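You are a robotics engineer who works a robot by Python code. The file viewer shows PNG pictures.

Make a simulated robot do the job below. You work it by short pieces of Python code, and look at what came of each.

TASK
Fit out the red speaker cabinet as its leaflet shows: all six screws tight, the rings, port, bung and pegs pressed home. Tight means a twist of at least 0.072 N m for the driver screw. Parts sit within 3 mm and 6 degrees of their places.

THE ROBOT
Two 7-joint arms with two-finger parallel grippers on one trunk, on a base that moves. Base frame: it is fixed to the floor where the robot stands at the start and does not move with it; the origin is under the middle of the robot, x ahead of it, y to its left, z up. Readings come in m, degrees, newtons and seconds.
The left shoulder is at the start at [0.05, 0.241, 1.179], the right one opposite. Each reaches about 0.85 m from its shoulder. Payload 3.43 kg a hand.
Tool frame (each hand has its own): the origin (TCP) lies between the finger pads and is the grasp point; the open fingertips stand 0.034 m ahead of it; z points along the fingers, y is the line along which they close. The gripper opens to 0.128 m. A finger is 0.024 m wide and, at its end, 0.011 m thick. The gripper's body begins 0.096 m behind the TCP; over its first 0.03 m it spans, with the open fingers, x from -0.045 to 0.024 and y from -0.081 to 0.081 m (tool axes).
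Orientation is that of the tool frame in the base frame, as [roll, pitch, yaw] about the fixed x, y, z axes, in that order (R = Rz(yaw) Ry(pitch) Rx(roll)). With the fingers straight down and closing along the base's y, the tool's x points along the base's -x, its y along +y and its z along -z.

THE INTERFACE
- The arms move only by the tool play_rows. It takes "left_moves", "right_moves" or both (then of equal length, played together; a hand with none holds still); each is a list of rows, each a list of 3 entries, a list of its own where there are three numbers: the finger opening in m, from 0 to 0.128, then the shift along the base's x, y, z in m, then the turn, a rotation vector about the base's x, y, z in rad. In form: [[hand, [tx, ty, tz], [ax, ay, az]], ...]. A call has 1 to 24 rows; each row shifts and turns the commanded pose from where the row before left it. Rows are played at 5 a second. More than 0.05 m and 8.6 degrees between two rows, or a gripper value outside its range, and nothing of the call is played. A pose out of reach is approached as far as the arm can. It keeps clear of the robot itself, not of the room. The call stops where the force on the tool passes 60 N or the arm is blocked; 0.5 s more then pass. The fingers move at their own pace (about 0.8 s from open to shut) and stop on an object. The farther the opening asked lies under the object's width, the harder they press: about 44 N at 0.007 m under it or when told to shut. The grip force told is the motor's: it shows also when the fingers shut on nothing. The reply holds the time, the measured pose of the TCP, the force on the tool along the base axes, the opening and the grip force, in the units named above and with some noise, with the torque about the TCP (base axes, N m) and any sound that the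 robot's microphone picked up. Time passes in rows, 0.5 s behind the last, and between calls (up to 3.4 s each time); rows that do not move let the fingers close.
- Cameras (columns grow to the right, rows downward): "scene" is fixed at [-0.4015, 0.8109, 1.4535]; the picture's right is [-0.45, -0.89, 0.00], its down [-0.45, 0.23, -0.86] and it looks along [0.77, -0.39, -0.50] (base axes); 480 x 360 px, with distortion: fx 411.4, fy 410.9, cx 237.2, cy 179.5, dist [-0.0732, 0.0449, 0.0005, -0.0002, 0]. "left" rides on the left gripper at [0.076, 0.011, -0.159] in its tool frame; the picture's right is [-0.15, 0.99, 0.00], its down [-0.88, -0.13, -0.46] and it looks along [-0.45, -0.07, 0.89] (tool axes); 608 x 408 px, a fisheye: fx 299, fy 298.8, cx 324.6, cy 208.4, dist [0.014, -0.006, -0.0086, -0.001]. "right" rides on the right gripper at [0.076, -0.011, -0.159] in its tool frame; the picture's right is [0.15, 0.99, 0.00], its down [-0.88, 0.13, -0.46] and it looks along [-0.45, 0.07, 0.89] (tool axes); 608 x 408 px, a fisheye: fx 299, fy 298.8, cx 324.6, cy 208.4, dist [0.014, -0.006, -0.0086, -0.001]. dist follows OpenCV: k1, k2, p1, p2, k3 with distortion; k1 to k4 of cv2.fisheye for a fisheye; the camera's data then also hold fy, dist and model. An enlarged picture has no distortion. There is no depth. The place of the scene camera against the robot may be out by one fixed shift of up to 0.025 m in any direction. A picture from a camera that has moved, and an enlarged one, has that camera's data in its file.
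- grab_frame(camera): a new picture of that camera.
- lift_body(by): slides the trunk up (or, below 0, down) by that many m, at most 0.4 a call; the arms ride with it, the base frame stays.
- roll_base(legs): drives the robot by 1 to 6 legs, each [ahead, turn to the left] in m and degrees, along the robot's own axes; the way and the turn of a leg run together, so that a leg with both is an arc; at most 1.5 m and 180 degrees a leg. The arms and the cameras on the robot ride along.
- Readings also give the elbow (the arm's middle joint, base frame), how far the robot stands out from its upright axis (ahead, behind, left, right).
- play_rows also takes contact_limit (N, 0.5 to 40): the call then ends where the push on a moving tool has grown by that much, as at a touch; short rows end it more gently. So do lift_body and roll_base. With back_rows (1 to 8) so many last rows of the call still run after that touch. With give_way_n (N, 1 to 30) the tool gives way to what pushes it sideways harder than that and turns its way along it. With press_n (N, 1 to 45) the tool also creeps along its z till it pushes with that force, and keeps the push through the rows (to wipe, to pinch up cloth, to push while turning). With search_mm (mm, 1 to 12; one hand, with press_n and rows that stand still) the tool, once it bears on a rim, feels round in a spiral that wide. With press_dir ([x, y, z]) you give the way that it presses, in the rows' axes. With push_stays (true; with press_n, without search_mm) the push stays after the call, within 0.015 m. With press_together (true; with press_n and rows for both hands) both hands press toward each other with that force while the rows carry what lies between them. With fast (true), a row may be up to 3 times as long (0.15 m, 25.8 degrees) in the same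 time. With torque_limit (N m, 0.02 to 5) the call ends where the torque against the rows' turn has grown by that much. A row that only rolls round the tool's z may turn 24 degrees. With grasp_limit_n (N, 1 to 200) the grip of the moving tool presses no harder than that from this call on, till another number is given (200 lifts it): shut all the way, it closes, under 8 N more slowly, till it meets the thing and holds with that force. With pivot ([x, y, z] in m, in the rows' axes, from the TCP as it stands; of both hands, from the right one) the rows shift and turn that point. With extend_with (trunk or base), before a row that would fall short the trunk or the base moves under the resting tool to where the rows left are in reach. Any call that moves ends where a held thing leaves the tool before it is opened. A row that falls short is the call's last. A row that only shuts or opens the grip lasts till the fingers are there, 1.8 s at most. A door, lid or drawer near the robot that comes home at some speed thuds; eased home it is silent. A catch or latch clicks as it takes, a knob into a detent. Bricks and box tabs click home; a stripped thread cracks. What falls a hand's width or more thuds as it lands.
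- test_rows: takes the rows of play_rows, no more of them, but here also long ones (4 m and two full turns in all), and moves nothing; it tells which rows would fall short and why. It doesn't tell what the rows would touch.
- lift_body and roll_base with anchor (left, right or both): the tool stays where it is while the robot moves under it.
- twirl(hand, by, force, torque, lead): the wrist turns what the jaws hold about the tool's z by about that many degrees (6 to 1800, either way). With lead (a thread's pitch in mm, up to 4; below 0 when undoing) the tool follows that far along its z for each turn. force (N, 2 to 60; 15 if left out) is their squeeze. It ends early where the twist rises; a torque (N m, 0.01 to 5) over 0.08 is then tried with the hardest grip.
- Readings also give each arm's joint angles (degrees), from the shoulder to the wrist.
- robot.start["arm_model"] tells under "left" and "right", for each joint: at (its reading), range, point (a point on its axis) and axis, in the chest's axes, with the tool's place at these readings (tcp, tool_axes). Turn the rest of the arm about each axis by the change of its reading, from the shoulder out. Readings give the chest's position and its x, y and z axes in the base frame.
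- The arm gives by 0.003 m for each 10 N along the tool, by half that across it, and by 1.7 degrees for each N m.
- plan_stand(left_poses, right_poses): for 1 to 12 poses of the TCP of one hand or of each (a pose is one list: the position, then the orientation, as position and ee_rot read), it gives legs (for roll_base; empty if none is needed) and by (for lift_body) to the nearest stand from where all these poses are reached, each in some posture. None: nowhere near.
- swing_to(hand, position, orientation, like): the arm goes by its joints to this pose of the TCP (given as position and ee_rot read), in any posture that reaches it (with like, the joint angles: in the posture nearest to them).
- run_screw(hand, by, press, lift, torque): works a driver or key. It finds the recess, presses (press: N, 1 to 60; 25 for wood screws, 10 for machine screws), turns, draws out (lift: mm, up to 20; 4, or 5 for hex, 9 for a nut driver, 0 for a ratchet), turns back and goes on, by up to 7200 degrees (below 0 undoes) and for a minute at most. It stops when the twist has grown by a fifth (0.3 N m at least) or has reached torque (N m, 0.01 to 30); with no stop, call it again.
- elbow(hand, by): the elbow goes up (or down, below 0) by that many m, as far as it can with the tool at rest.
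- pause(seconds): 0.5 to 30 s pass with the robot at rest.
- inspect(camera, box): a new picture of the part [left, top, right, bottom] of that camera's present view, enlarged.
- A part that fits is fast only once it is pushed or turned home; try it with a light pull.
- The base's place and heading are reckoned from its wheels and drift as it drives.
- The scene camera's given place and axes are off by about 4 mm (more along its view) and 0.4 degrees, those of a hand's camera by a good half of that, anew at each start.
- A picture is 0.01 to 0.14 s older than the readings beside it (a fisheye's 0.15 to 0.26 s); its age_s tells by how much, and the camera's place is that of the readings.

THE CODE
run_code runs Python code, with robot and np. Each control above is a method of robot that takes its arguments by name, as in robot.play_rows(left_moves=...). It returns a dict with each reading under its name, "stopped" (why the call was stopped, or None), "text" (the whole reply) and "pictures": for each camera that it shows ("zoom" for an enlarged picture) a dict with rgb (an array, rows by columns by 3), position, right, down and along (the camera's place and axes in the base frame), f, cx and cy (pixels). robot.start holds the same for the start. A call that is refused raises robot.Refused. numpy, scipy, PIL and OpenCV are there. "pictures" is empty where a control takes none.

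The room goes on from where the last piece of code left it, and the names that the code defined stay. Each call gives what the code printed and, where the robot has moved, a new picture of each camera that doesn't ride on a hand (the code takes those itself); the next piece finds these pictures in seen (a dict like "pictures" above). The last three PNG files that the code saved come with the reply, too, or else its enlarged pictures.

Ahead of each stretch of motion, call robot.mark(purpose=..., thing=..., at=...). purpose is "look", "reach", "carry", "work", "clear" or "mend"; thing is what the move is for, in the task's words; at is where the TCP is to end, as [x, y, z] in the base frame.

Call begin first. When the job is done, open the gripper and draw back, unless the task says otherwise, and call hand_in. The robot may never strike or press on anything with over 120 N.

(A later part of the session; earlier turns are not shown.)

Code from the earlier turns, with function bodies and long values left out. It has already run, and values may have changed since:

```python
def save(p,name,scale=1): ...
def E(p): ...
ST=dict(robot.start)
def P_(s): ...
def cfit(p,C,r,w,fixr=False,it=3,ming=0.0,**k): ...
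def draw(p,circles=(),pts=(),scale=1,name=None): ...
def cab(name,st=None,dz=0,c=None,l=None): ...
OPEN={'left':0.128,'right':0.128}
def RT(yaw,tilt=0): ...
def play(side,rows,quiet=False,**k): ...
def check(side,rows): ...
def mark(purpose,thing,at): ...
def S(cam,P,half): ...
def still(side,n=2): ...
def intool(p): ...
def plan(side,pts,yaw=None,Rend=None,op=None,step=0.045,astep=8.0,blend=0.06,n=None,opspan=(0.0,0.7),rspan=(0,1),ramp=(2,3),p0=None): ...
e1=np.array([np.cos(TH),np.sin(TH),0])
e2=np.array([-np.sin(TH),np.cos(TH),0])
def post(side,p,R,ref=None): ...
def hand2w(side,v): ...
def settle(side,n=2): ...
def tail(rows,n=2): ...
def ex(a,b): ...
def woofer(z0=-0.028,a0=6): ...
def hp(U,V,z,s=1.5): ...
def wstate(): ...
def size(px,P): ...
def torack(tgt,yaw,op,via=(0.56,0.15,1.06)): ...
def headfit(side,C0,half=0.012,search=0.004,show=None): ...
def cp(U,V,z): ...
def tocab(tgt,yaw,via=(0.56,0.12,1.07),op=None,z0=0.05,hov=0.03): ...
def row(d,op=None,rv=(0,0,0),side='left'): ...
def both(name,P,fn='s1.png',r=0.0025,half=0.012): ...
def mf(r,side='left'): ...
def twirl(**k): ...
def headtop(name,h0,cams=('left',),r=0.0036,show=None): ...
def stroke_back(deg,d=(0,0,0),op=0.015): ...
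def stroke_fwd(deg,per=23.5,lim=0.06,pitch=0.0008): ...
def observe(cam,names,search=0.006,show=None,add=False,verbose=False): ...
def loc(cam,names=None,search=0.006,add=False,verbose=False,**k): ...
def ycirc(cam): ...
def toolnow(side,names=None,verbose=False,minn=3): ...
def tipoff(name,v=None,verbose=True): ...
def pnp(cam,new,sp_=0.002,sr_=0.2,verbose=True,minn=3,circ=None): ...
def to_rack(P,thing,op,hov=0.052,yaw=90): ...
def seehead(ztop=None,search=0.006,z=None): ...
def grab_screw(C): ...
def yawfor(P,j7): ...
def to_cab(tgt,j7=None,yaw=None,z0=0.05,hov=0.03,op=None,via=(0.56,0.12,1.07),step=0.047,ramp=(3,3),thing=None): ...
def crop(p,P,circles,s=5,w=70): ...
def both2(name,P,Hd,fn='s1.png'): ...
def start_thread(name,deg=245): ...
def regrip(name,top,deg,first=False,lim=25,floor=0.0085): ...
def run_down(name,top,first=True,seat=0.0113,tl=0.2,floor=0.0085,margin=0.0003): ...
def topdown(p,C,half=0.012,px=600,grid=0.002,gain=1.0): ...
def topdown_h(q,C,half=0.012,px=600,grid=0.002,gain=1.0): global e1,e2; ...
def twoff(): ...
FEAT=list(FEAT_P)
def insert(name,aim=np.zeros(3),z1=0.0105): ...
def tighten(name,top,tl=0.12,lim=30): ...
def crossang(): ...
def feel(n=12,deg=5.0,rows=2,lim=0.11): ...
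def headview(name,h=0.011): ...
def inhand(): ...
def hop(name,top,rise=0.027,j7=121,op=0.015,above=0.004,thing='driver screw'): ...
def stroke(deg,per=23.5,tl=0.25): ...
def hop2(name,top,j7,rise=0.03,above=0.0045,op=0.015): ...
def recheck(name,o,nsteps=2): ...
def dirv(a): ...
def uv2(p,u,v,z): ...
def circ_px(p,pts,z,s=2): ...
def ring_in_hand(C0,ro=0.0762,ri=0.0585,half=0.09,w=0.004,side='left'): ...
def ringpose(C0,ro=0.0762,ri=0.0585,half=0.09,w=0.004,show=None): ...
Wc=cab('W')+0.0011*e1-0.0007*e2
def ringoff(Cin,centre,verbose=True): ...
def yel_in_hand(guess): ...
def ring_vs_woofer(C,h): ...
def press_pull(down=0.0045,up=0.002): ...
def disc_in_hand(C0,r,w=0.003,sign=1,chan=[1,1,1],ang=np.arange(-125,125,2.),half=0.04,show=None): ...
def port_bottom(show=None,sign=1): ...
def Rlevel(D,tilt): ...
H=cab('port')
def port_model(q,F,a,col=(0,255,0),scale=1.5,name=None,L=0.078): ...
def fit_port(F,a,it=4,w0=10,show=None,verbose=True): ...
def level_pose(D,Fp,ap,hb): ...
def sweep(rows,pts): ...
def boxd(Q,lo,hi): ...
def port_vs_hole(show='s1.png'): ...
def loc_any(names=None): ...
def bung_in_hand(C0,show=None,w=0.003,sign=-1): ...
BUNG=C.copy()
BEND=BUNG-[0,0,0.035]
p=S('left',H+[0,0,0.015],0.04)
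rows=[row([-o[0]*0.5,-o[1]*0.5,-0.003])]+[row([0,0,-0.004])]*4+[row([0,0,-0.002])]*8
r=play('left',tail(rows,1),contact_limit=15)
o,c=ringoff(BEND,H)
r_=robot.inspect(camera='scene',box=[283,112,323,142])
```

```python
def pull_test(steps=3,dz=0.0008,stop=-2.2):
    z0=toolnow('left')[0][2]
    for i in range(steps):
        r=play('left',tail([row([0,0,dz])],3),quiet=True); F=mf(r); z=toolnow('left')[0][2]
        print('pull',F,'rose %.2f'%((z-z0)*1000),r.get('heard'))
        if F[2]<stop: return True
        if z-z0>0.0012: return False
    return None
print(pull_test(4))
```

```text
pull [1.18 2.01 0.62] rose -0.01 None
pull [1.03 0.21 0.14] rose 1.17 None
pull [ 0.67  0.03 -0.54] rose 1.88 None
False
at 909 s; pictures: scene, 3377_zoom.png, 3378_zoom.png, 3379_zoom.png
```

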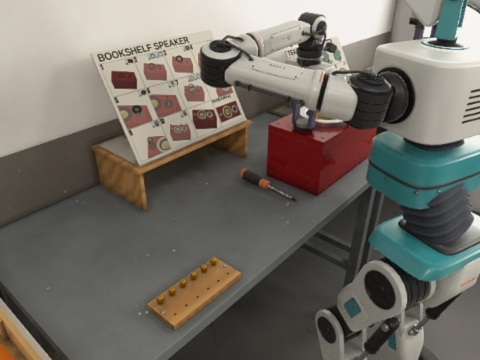

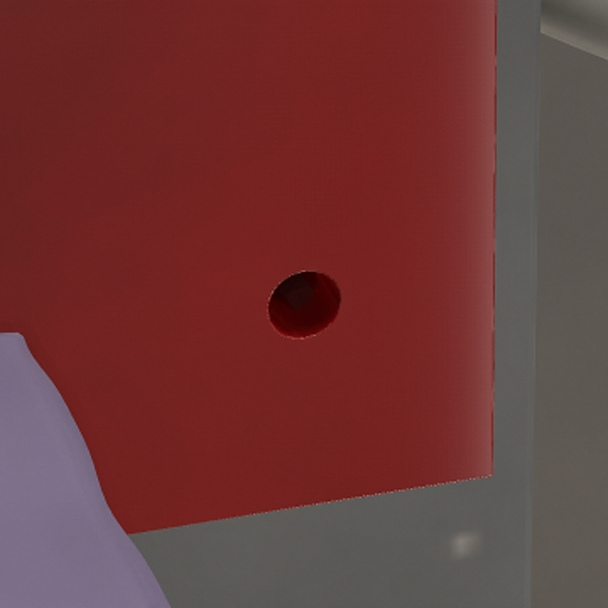

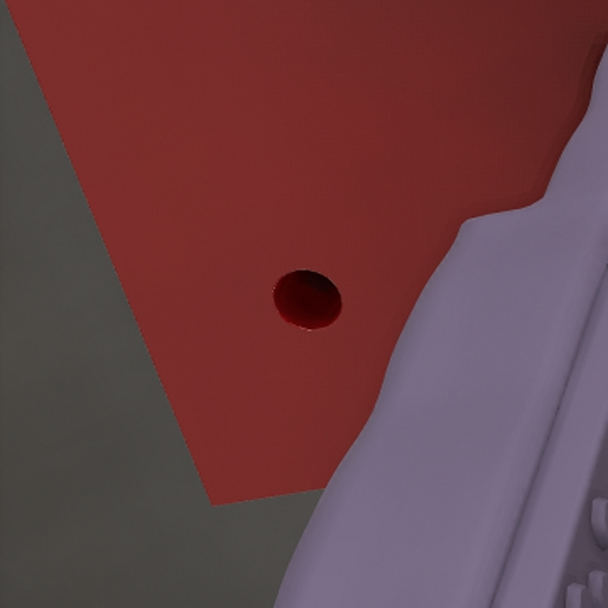

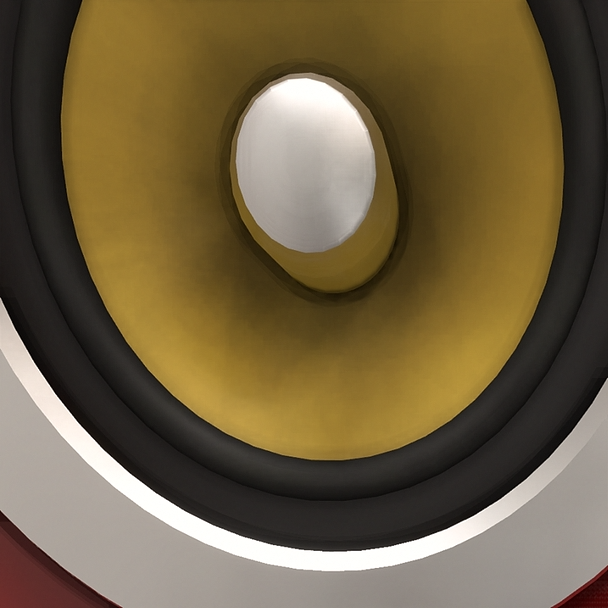

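```python
PEND=BUNG-[0,0,0.0908]
o,c=ringoff(PEND,H); dz=0.013-o[2]; w=np.array([1,2,3,3.5,3.5,3.5,3.5,3.5,3.5,3,2,1.]); w/=w.sum()
rows=[row([0,0,dz*x]) for x in w]; assert check('left',rows)
r=play('left',tail(rows,3)); assert not r['stopped']
C=bung_in_hand(BUNG,w=0.0015)
o,c=ringoff(PEND,H)
q=intool(S('left',P_('left')+hand2w('left',PEND),0.035))
Bo,ro_,res,fr,Q=cfit(q,PEND+[0,0,0.0015],0.021,0.002,ang=180+np.arange(-55,55,2.),ming=0.3,fixr=True); print(Bo*1000,res,fr)
draw(S('left',H+[0,0,0.015],0.04),[(H,0.0215),(c+[0,0,0.0015],0.021)],scale=1.5,name='s2.png');
r_=robot.inspect(camera='scene',box=[268,88,338,140]); save(r_['pictures']['zoom'],'s3.png',2)
```

```text
left ['p1N', 'p1F'] circ True dt [ 0.4  1.7 -0.2] dr [-0.1   0.03  0.13] res 0.3
   off [ -0.35   0.64 -68.53] tilt [-0.11 -0.13] z by reading -68.2
t 912.3 | left E [ 0.5031 -0.0463  1.1164] yaw 87.9 rot [-179.9   -0.1] F [-0.3, 0.2, -1.3] M [0.0, -0.01, 0.02] open 0.0420 grip 43.9 q [112  43 -80 117 -64 104   8] | left_mean force: [0.02, 0.0, -0.23] | right_mean force: [-0.02, 0.22, -0.23] | left joints allow a turn about the tool's z of: [180.0, -200.0]
centre [  0.03  -0.09 -25.28] | by size [ -0.29  -0.05 -23.45] res 0.09 0.04 fr 0.82
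left ['p1N', 'p1F'] circ True dt [ 1.8 -0.6 -0.3] dr [-0.07 -0.03  0.18] res 0.2
   off [-1.22  0.47 13.26] tilt [-0.13 -0.09] z by reading 12.9
[  -0.6059   -0.5759 -113.0833] 0.01990946282034306 1.0
at 912 s; pictures: scene, s2.png, s3.png
```

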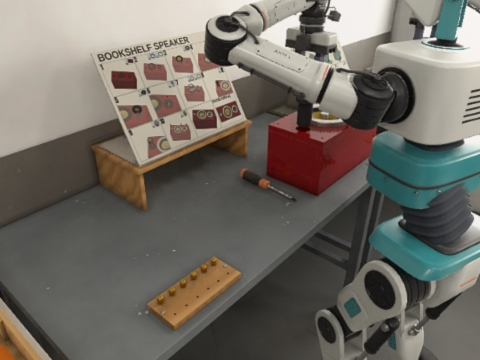

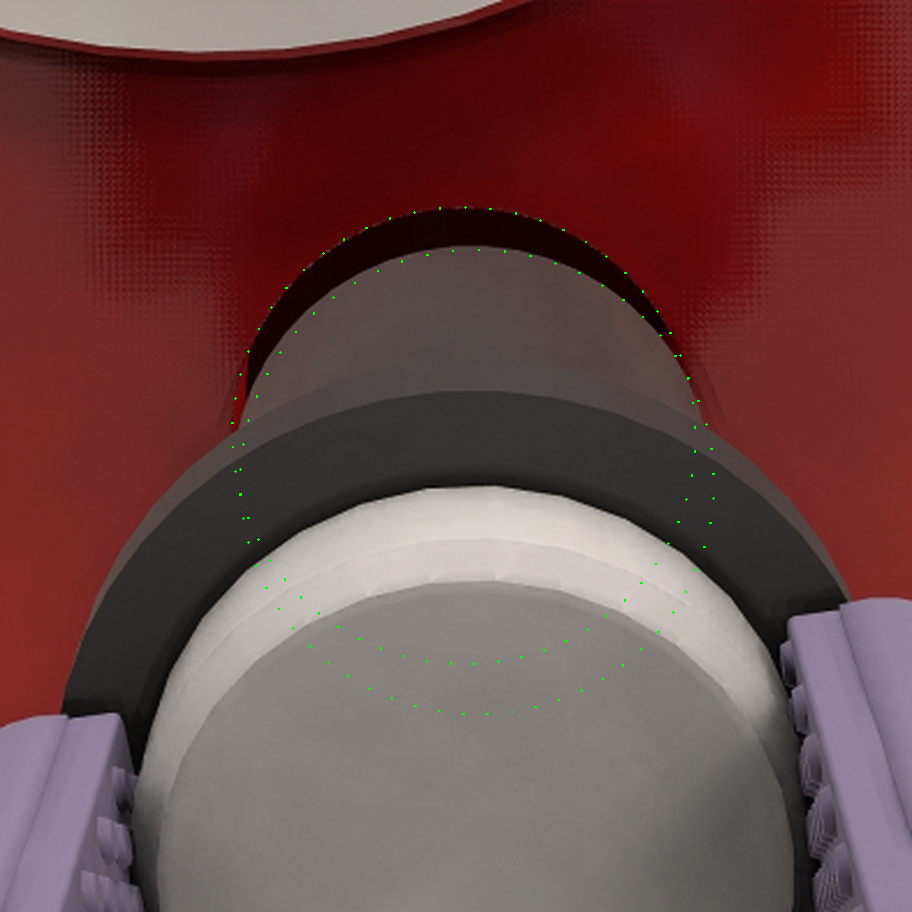

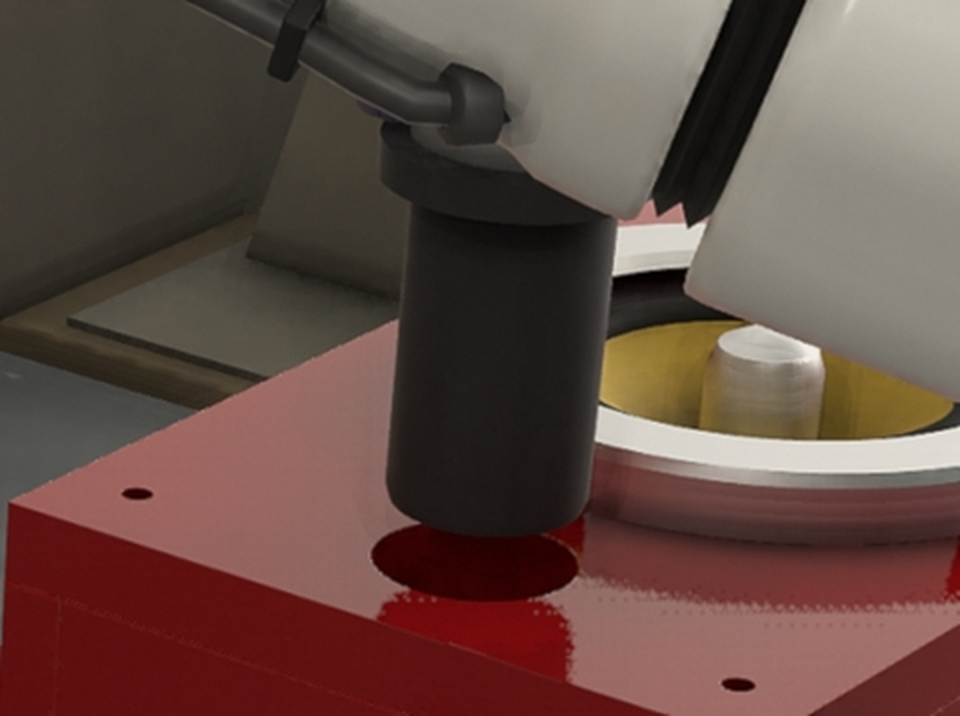

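```python
PEND=np.array([-0.0005,-0.0005,PEND[2]]); o,c=ringoff(PEND,H)
mark('work','port',H+[0,0,0.0445])
r=play('left',tail([row([-o[0],-o[1],-0.004]),row([0,0,0.003-o[2]+0.004])],3),quiet=True)
o,c=ringoff(PEND,H); assert np.hypot(*o[:2])<0.0015
rows=[row([-o[0]*0.8,-o[1]*0.8,-0.001]),row([0,0,-0.002]),row([0,0,-0.003])]+[row([0,0,-0.005])]*12+[row([0,0,-0.003])]
r=play('left',rows,contact_limit=6)
if not r['stopped']:
    r=play('left',tail([row([0,0,-0.0015])]*10,1),contact_limit=12)
settle('left',1); o,c=ringoff(PEND,H)
r_=robot.inspect(camera='scene',box=[283,112,323,142]); save(r_['pictures']['zoom'],'s3.png',2)
```

```text
left ['p1N', 'p1F'] circ True dt [ 1.8 -0.6 -0.3] dr [-0.07 -0.03  0.18] res 0.2
   off [-0.84  0.07 13.26] tilt [-0.14 -0.09] z by reading 12.9
left ['p1N', 'p1F'] circ True dt [ 0.3  1.  -0.6] dr [-0.02 -0.08  0.13] res 0.3
   off [ 0.54 -0.07  2.61] tilt [-0.12 -0.1 ] z by reading 3.5
t 917.0 | left E [ 0.504  -0.0477  1.0364] yaw 87.9 rot [-179.9   -0.1] F [0.0, 0.0, 0.0] M [-0.02, 0.02, 0.0] open 0.0420 grip 44.2 q [103  45 -85 124 -74  96   9] | left joints allow a turn about the tool's z of: [180.0, -170.0]
t 918.9 | left E [ 0.5048 -0.0463  1.0321] yaw 87.9 rot [-179.9   -0.1] F [-0.2, 0.3, 0.3] M [-0.02, 0.01, 0.0] open 0.0420 grip 43.2 q [103  45 -85 124 -75  96   9] | left joints allow a turn about the tool's z of: [180.0, -170.0] | stopped in row 7 (left hand): the force on the tool changed by as much as was asked; the commanded pose now lies on the row's line, as far along as the tool got | STOPPED: stopped in row 7 (left hand): the force on the tool changed by as much as was asked; the commanded pose now lies on the row's line, as far along as the tool got
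left ['p1N', 'p1F'] circ True dt [0.  0.7 0.2] dr [-0.02 -0.07  0.18] res 0.2
   off [  0.49  -0.41 -70.51] tilt [-0.08 -0.08] z by reading -71.4
at 919 s; pictures: scene, s3.png
```

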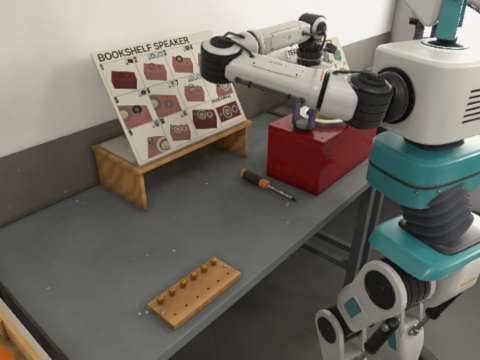

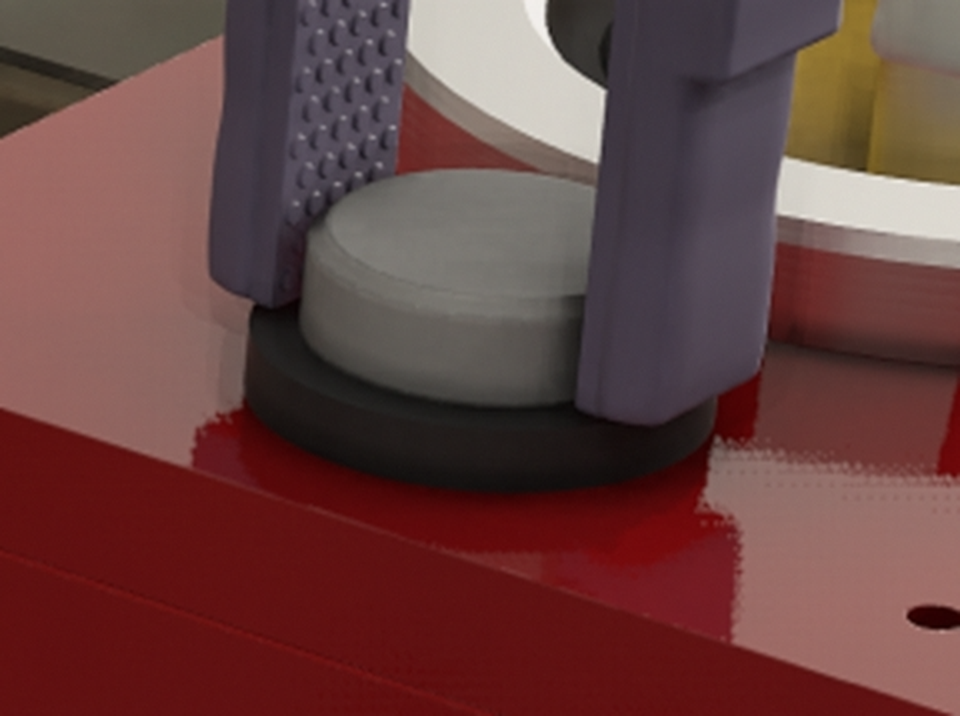

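```python
_play0=play
HEARD=[]
def upd(r):
    for k,v in r.items():
        if k not in('pictures','text'): ST[k]=v
    if r.get('heard'): HEARD.append((r.get('time'),r['heard'])); print('   ** heard',r['heard'],'at',r.get('time'))
    return r
print(pull_test(3,dz=0.0007))
```

```text
pull [0.84 1.64 0.35] rose 0.05 None
pull [0.18 0.78 0.67] rose 1.22 None
False
at 921 s; pictures: scene, 3426_zoom.png, 3427_zoom.png, 3428_zoom.png
```

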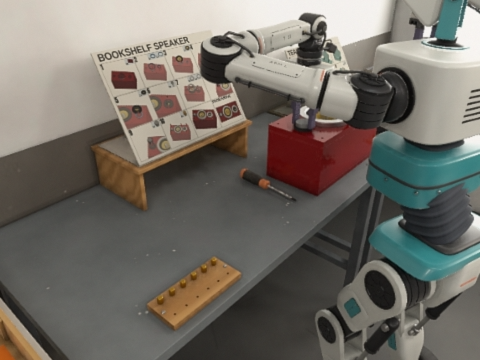

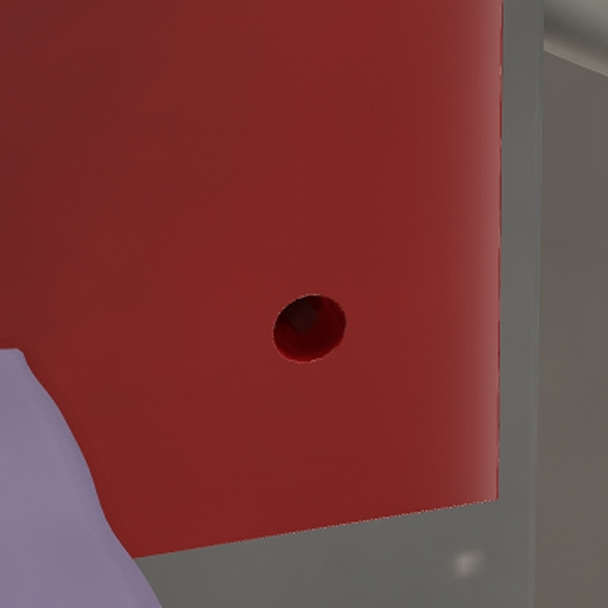

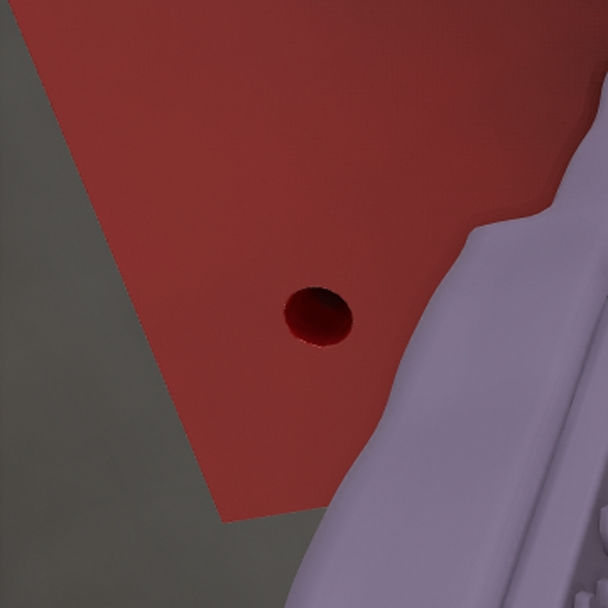

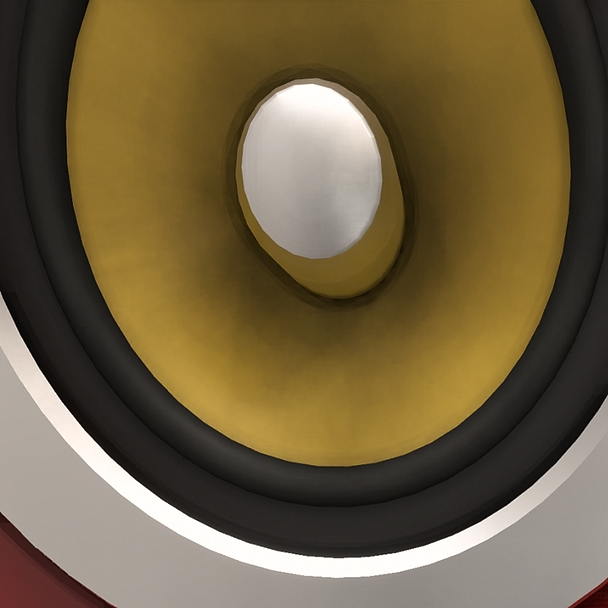

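```python
r=play('left',still('left',8),press_n=30)
o,c=ringoff(PEND,H); C=bung_in_hand(BUNG,w=0.002)
r_=robot.inspect(camera='scene',box=[283,112,323,142]); save(r_['pictures']['zoom'],'s3.png',2)
```

```text
t 922.8 | left E [ 0.5039 -0.0467  1.0329] yaw 88.0 rot [179.9  -0.2] F [-1.0, 4.6, 27.7] M [0.02, 0.41, 0.05] open 0.0420 grip 43.9 q [102  45 -85 124 -75  96   9] | left_mean force: [-0.09, 3.82, 24.1] | right_mean force: [-0.03, 0.06, 0.06] | left joints allow a turn about the tool's z of: [180.0, -190.0]
left ['p1N', 'p1F'] circ True dt [ 1.   0.8 -0.6] dr [-0.02  0.02  0.11] res 0.1
   off [  0.16  -0.59 -70.73] tilt [-0.15  0.05] z by reading -70.6
centre [  0.09  -0.12 -25.28] | by size [ -0.37  -0.08 -23.41] res 0.06 0.04 fr 0.83
at 923 s; pictures: scene, s3.png
```

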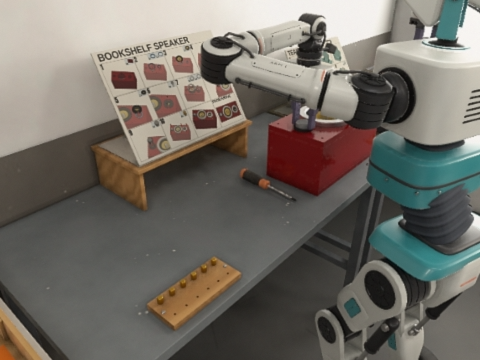

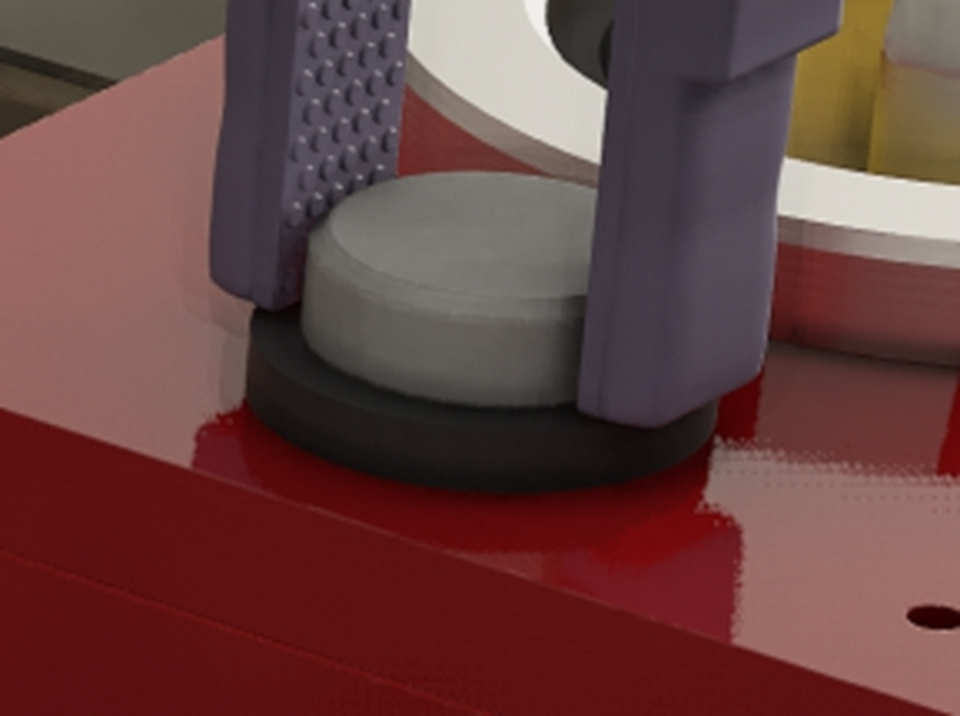

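```python
r=play('left',tail([row([0,0,0.004]),row([0,0,0.004]),row([0,0,0.003])],2))
r=play('left',tail([row([0,0,0],op=0.047)],2))
o,c=ringoff(PEND,H)
r_=robot.inspect(camera='scene',box=[283,112,323,142]); save(r_['pictures']['zoom'],'s2.png',2)
r=play('left',still('left',7),press_n=20)
o,c=ringoff(PEND,H)
r_=robot.inspect(camera='scene',box=[283,112,323,142]); save(r_['pictures']['zoom'],'s3.png',2)
```

```text
t 923.9 | left E [ 0.5038 -0.0468  1.033 ] yaw 88.0 rot [-180.    -0.1] F [1.2, 2.4, 1.7] M [0.06, 0.02, 0.01] open 0.0420 grip 44.2 q [102  45 -85 124 -75  96   9] | left_mean force: [0.91, 2.76, 3.5] | right_mean force: [-0.14, 0.27, 0.2] | left joints allow a turn about the tool's z of: [180.0, -170.0]
   ** heard snap at 924.9
t 924.9 | left E [ 0.5025 -0.047   1.0326] yaw 88.1 rot [179.9  -0.1] F [-0.6, -0.3, 2.6] M [0.03, 0.06, 0.01] open 0.0474 grip 0.6 q [102  45 -85 125 -75  96   9] | left_mean force: [-0.26, 1.28, 2.83] | right_mean force: [-0.08, -0.24, 0.21] | left joints allow a turn about the tool's z of: [180.0, -170.0] | heard: snap
left ['p1N', 'p1F'] circ True dt [ 0.5  0.6 -0.1] dr [-0.01 -0.1   0.16] res 0.2
   off [ -1.45  -0.88 -71.18] tilt [-0.02 -0.1 ] z by reading -70.9
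t 926.5 | left E [ 0.5024 -0.047   1.0325] yaw 88.1 rot [-179.8   -0.2] F [-2.8, 0.8, 19.8] M [0.09, 0.17, -0.02] open 0.0474 grip 0.5 q [102  45 -85 125 -75  96   9] | left_mean force: [-1.73, 0.45, 17.98] | right_mean force: [0.01, -0.14, 0.05] | left joints allow a turn about the tool's z of: [180.0, -190.0]
left ['p1N', 'p1F'] circ True dt [0.4 0.7 0.1] dr [-0.06 -0.    0.21] res 0.2
   off [ -1.08  -1.06 -71.32] tilt [-0.16 -0.23] z by reading -71.0
at 927 s; pictures: scene, s2.png, s3.png
```

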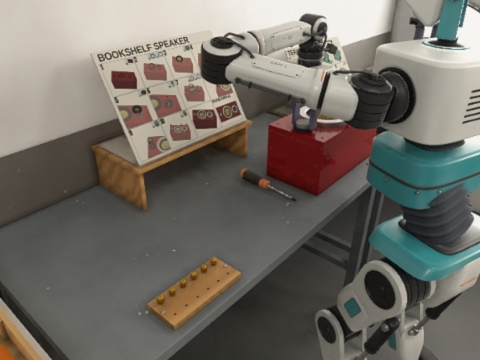

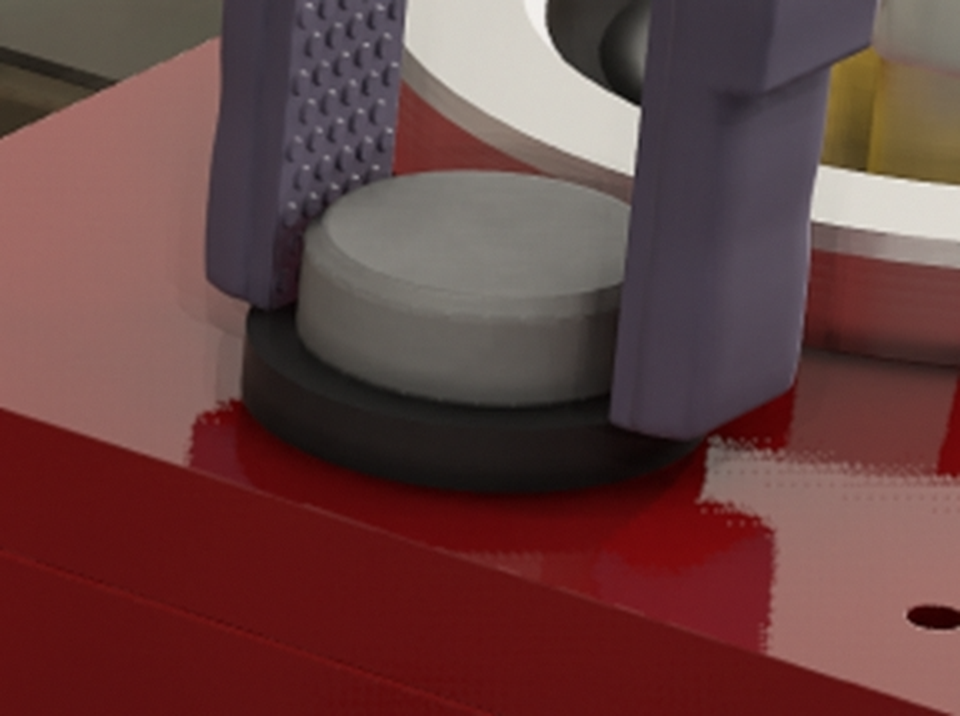

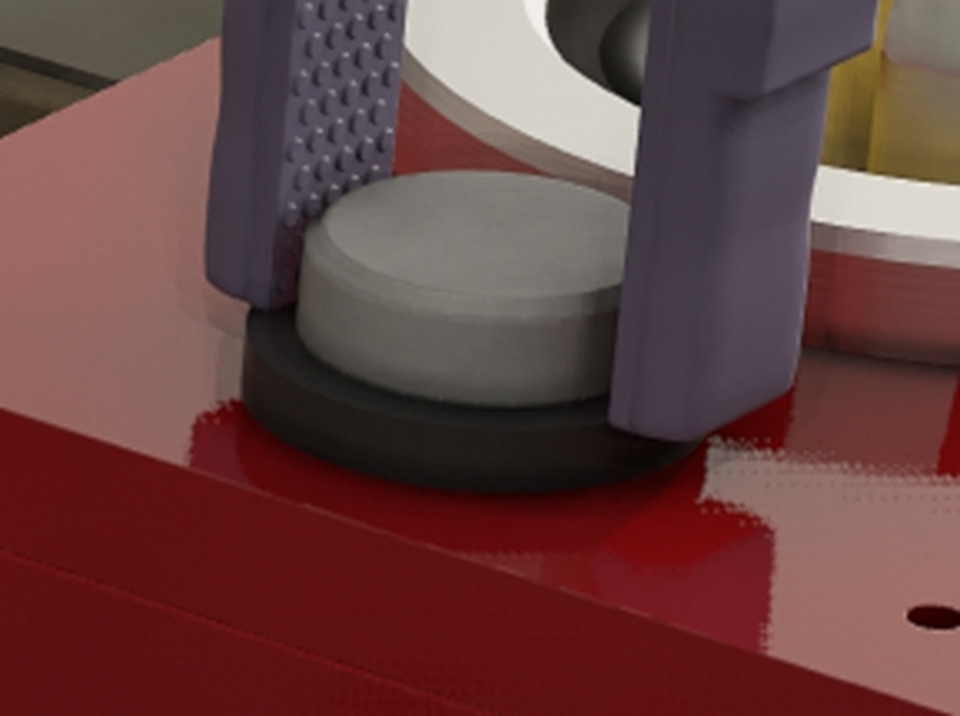

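```python
print(ST['time'],ST['left_ft_force'],OPEN)
mark('work','port',H+[0,0,0.045])
r=play('left',tail([row([0,0,0.004]),row([0,0,0.004]),row([0,0,0.0015])],3))
C=bung_in_hand(BUNG,'s1.png',w=0.003); o,c=ringoff(BUNG,H)
```

```text
926.5 [-2.8, 0.8, 19.8] {'left': 0.047, 'right': 0.052}
t 927.8 | left E [ 0.5029 -0.0466  1.0341] yaw 88.0 rot [-179.9   -0.1] F [0.2, -0.2, -0.8] M [-0.02, 0.0, -0.01] open 0.0472 grip 0.1 q [102  45 -84 125 -75  96  10] | left_mean force: [0.6, 0.18, -0.42] | right_mean force: [-0.36, 0.44, -0.01] | left joints allow a turn about the tool's z of: [180.0, -170.0]
centre [  1.2   -1.74 -25.28] | by size [  0.97  -1.83 -23.87] res 0.06 0.05 fr 0.74
left ['p1N', 'p1F'] circ True dt [ 0.6  1.4 -0.6] dr [-0.03 -0.02  0.09] res 0.3
   off [-1.65 -0.6  20.52] tilt [-0.05 -0.13] z by reading 21.4
at 928 s; pictures: scene, s1.png
```

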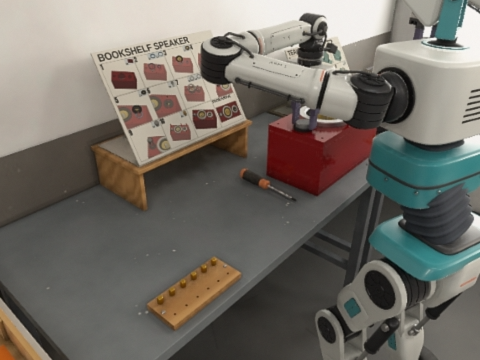

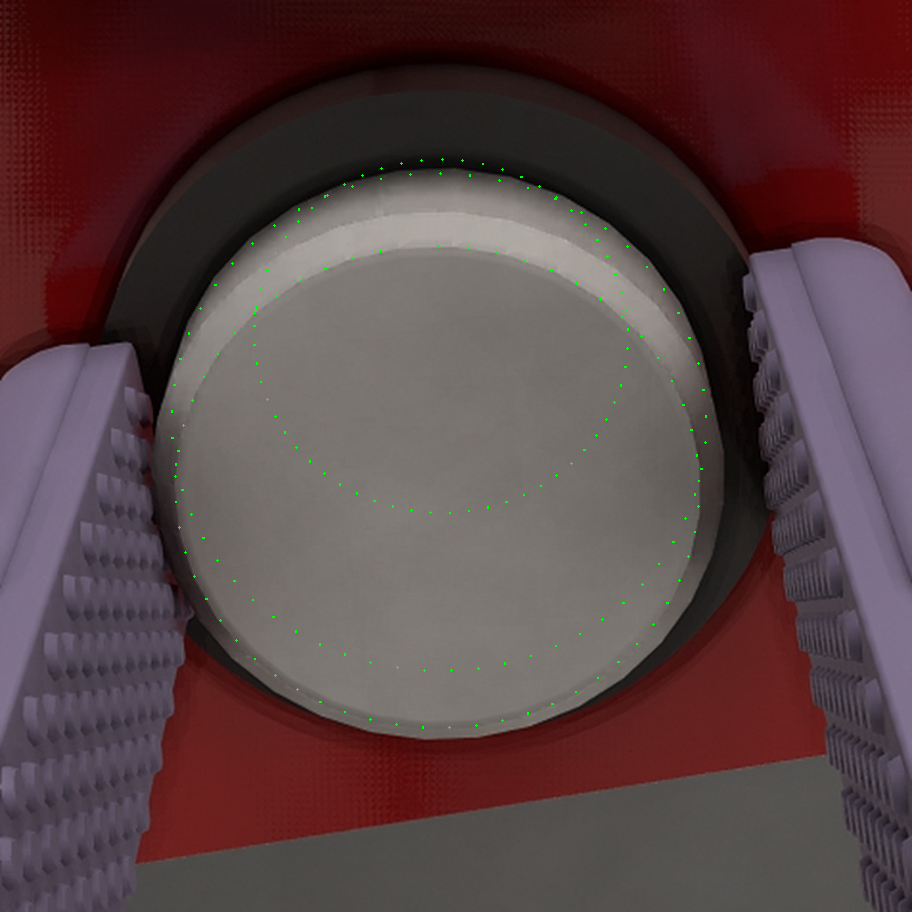

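```python
d=hand2w('left',[C[0]*0.9,C[1]*0.9,0.001])
r=play('left',tail([row(d)],2),quiet=True)
C=bung_in_hand(BUNG,w=0.003)
if abs(C[1])>0.0007: play('left',tail([row(hand2w('left',[0,C[1]*0.7,0]))],1),quiet=True)
r=play('left',tail([row([0,0,0],op=0.032)],3),grasp_limit_n=15)
print(pull_test(4,dz=0.0006,stop=-2.0))
r_=robot.inspect(camera='scene',box=[283,112,323,142]); save(r_['pictures']['zoom'],'s3.png',2)
```

```text
centre [ -0.34   0.39 -25.28] | by size [  0.25   0.24 -25.39] res 0.04 0.05 fr 0.74
t 930.3 | left E [ 0.5036 -0.0471  1.0352] yaw 88.0 rot [-179.9   -0.1] F [-0.4, -0.8, 0.6] M [0.01, -0.04, 0.04] open 0.0426 grip 13.0 q [102  45 -84 124 -75  97   9] | left_mean force: [-0.23, -0.1, 0.0] | right_mean force: [-0.08, -0.32, -0.22] | left joints allow a turn about the tool's z of: [180.0, -170.0]
pull [0.26 0.11 0.04] rose -0.01 None
   ** heard pop at 932.1
pull [-0.29 -0.79  0.21] rose 1.15 pop
pull [-0.19 -0.89  0.13] rose 2.10 None
False
at 933 s; pictures: scene, s3.png
```

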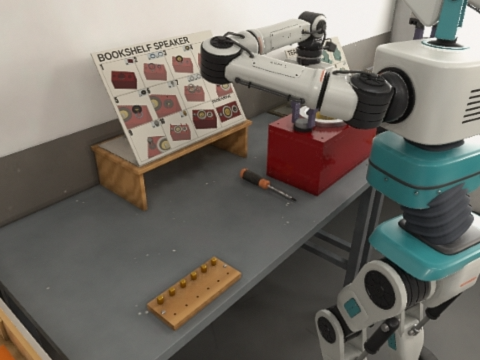

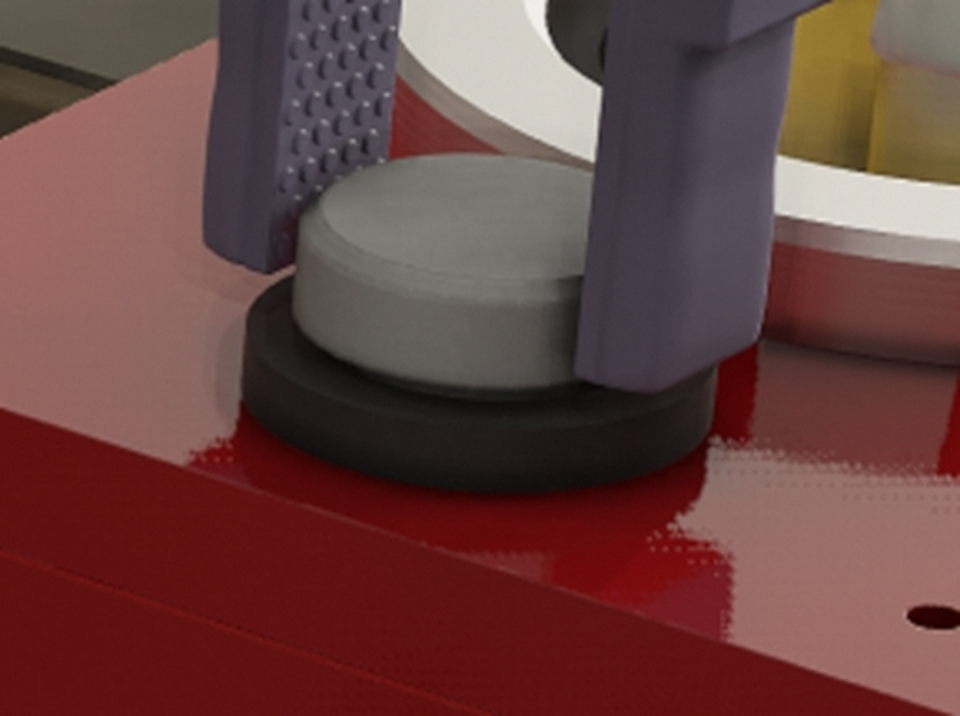

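```python
mark('mend','bung',H+[0,0,0.0455])
r=play('left',tail([row([0,0,z]) for z in (0.004,0.007,0.008,0.007,0.004)],3)); assert not r['stopped']
C=bung_in_hand(np.array([0,0,-0.0254]),w=0.002); BUNG=np.array([C[0],0.0,C[2]]); BEND=BUNG-[0,0,0.035]
def port_top():
    p=S('left',H+[0,0,0.008],0.04); azp=np.degrees(np.arctan2(*(p['position']-H)[1::-1]))
    Cq,rq,res,fr,Q=cfit(p,H,0.028,0.0015,fixr=True,ang=azp+np.arange(-60,60,2.),chan=[1,0,0],sign=1); print('port foot',np.round(E(Cq-H)*1000,2),'res %.2f'%res); return p,Cq
o,c=ringoff(BEND,H); p,Cq=port_top()
draw(p,[(H+[0,0,0.008],0.028),(H,0.028)],scale=1.5,name='s1.png');
```

```text
t 934.7 | left E [ 0.5044 -0.0454  1.0666] yaw 88.0 rot [-179.9   -0.1] F [-0.2, -0.8, 0.5] M [-0.03, 0.04, -0.01] open 0.0426 grip 13.1 q [105  45 -82 122 -70 100   8] | left_mean force: [0.12, 0.25, -0.34] | right_mean force: [-0.13, 0.3, -0.17] | left joints allow a turn about the tool's z of: [180.0, -170.0]
centre [  0.32  -0.04 -26.9 ] | by size [  0.19  -0.1  -25.51] res 0.06 0.04 fr 0.79
left ['p1N', 'p1F'] circ True dt [2.  0.7 0.4] dr [-0.05 -0.04  0.14] res 0.4
   off [ 0.82  1.06 17.03] tilt [-0.1  -0.12] z by reading 17.2
port foot [-0.2  -1.46  0.  ] res 0.11
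at 935 s; pictures: scene, s1.png
```

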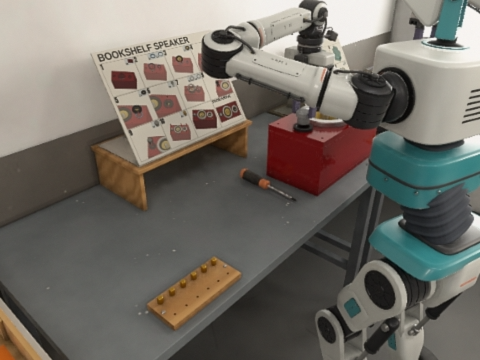

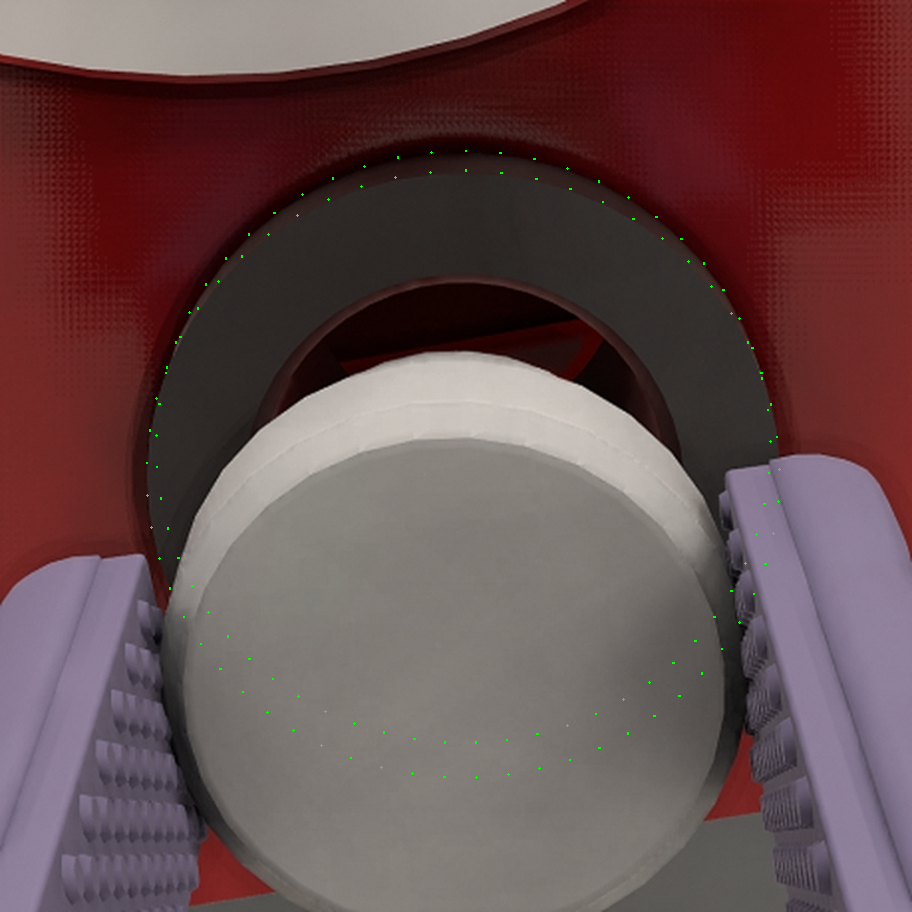

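```python
mark('work','bung',H+[0,0,0.046])
rows=[row([-o[0],-o[1],-0.003]),row([0,0,-0.004])]+[row([0,0,(-0.0105-o[2]+0.007)/5])]*5
r=play('left',tail(rows,2),contact_limit=5); assert not r['stopped']
o,c=ringoff(BEND,H)
dz=-0.0147-o[2]-0.0028
r=play('left',tail([row([-o[0]*0.6,-o[1]*0.6,dz/4])]+[row([0,0,dz/4])]*3,3))
o,c=ringoff(BEND,H)
r_=robot.inspect(camera='scene',box=[283,112,323,142]); save(r_['pictures']['zoom'],'s3.png',2)
```

```text
t 936.7 | left E [ 0.5044 -0.0477  1.0377] yaw 88.0 rot [-180.    -0.1] F [0.1, 0.4, 0.8] M [0.0, 0.01, -0.01] open 0.0426 grip 13.0 q [102  45 -84 124 -74  98   9] | left_mean force: [0.1, 0.18, -0.1] | right_mean force: [-0.12, 0.03, -0.22] | left joints allow a turn about the tool's z of: [180.0, -170.0]
left ['p1N', 'p1F'] circ True dt [ 1.1  1.6 -0.3] dr [-0.01 -0.01  0.12] res 0.2
   off [ -0.07   0.07 -10.84] tilt [-0.03 -0.03] z by reading -11.7
   ** heard snap at 938.2
t 938.2 | left E [ 0.5045 -0.0474  1.0353] yaw 88.0 rot [-179.9    0. ] F [-2.6, 1.1, 7.1] M [0.07, 0.05, -0.05] open 0.0426 grip 13.6 q [102  45 -84 124 -75  97   9] | left_mean force: [-2.16, 1.45, 7.84] | right_mean force: [0.36, -0.27, 0.14] | left joints allow a turn about the tool's z of: [180.0, -170.0] | heard: snap
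left ['p1N', 'p1F'] circ True dt [ 0.5  0.8 -0.3] dr [-0.08 -0.03  0.08] res 0.2
   off [  0.06   0.42 -14.46] tilt [ 0.09 -0.07] z by reading -14.1
at 938 s; pictures: scene, s3.png
```

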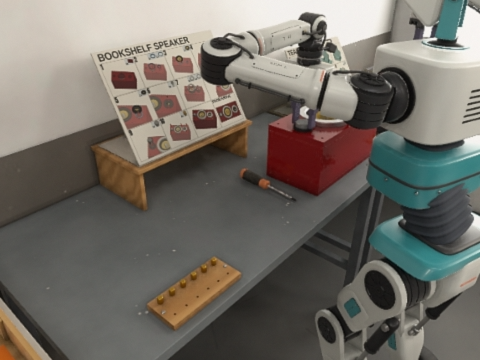

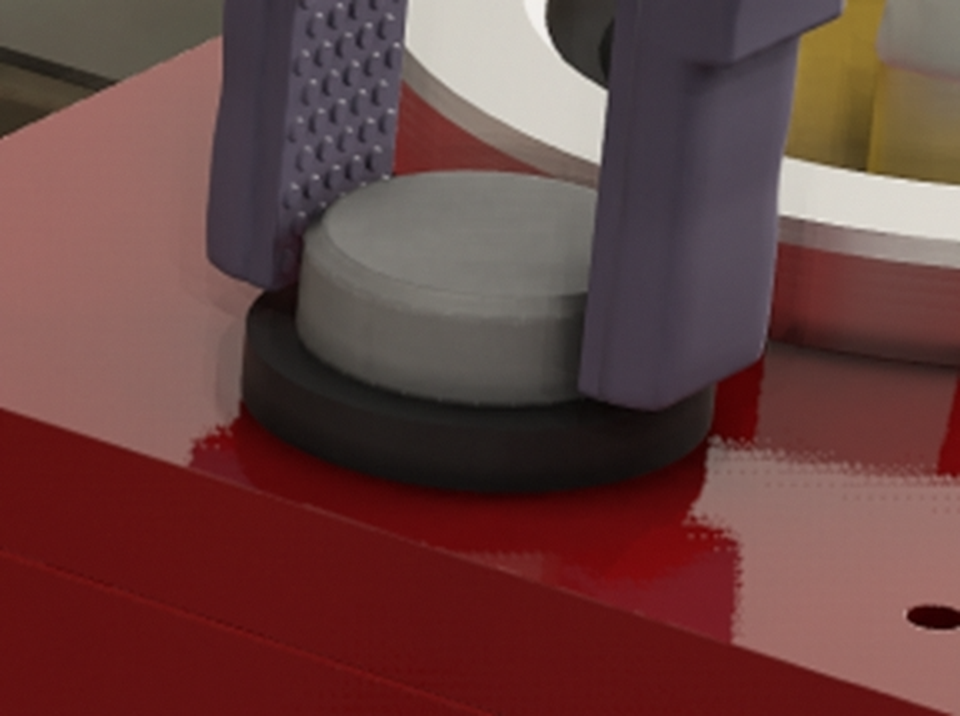

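```python
r=play('left',tail([row([0,0,0.0012])]*2,3),quiet=True); print(mf(r))
for i in range(7):
    r=play('left',tail([row([0,0,0.0005])],3),quiet=True); F=mf(r); print(F,r.get('heard'))
    if r.get('heard') or F[2]<-2.5: break
o,c=ringoff(BEND,H)
r_=robot.inspect(camera='scene',box=[283,112,323,142]); save(r_['pictures']['zoom'],'s3.png',2)
```

```text
[-0.96  2.77  3.07]
[-1.07  3.01  3.19] None
[-0.97  2.73  0.63] None
[-0.78  2.6   0.65] None
[ 0.74  1.96 -2.47] None
[ 0.19  0.45 -3.17] None
left ['p1N', 'p1F'] circ True dt [ 0.4  0.8 -0.4] dr [-0.07 -0.05  0.08] res 0.2
   off [  0.04   0.42 -14.43] tilt [ 0.08 -0.08] z by reading -14.1
at 944 s; pictures: scene, s3.png
```

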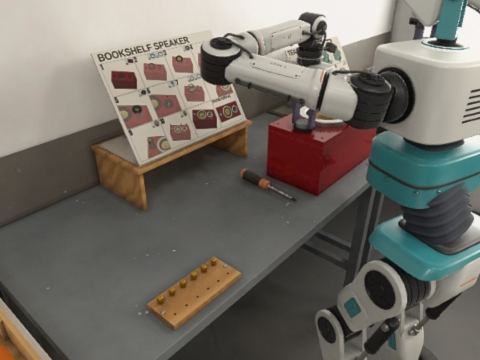

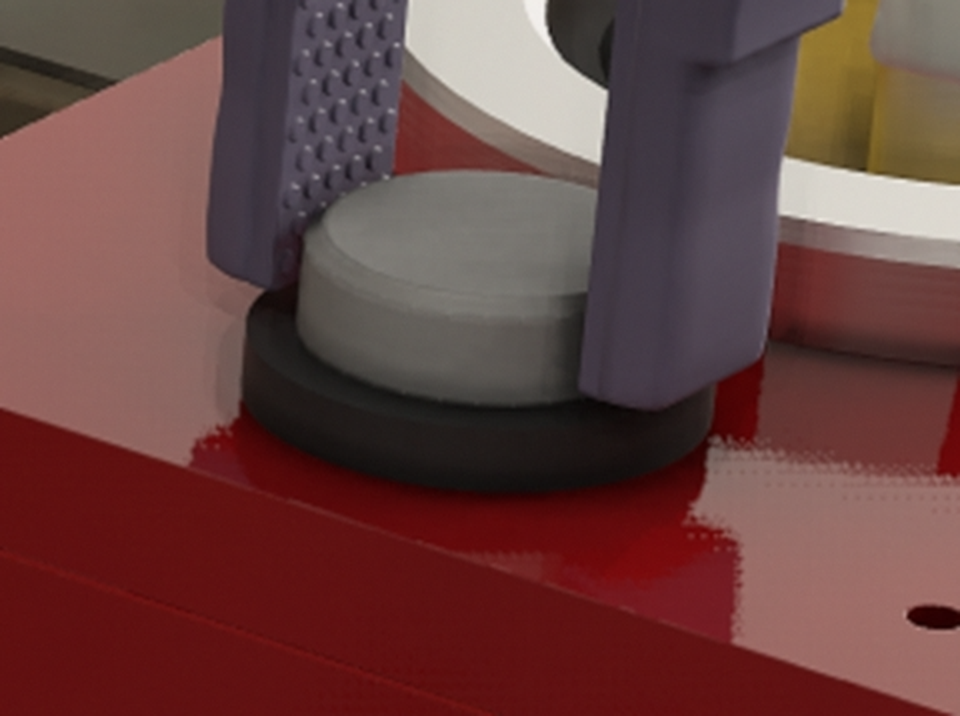

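```python
mark('clear','bung',H+[0,0,0.07])
r=play('left',[row([0,0,-0.001]),row([0,0,0],op=0.052)],quiet=True)
WR=Wc-0.0011*e1+0.0001*e2
off=(P_('left')-toolnow('left')[0])*0.7
g=WR+0.0658*dirv(178)+[0,0,0.017+0.0275]+off; mark('reach','large trim ring',g); p0=P_('left')
rows=plan('left',[p0+[0,0,0.034],np.r_[g[:2],p0[2]+0.034],g+[0,0,0.012]],op=0.034,blend=0.025,step=0.022,ramp=(2,2),opspan=(0.25,1))
assert check('left',rows); r=play('left',tail(rows,3))
C,x=ringpose([0,-0.0658,-0.0395],w=0.005,show='s1.png'); o,c=ringoff(C,WR)
r_=robot.inspect(camera='scene',box=[283,105,343,150]); save(r_['pictures']['zoom'],'s3.png',2)
```

```text
t 947.9 | left E [ 0.441  -0.1627  1.046 ] yaw 87.9 rot [-179.9    0.2] F [0.2, 0.4, 0.8] M [0.02, 0.0, -0.01] open 0.0367 grip 0.1 q [105  19 -85 114 -73  94  25] | left_mean force: [-0.02, -0.22, -0.03] | right_mean force: [-0.28, -0.07, 0.01] | left joints allow a turn about the tool's z of: [200.0, -200.0]
centre [  0.  -64.1 -39.8] res 0.05 fr 1.00 | free tilt: c [  0.1 -64.1 -39.6] n [ 0.2 -0.2] res 0.03
left ['p2N', 'p2F'] circ True dt [ 1.   0.4 -1.3] dr [0.08 0.02 0.15] res 0.1
   off [-0.52 -0.09 17.17] tilt [ 0.32 -0.09] z by reading 17.3
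at 948 s; pictures: scene, s1.png, s3.png
```

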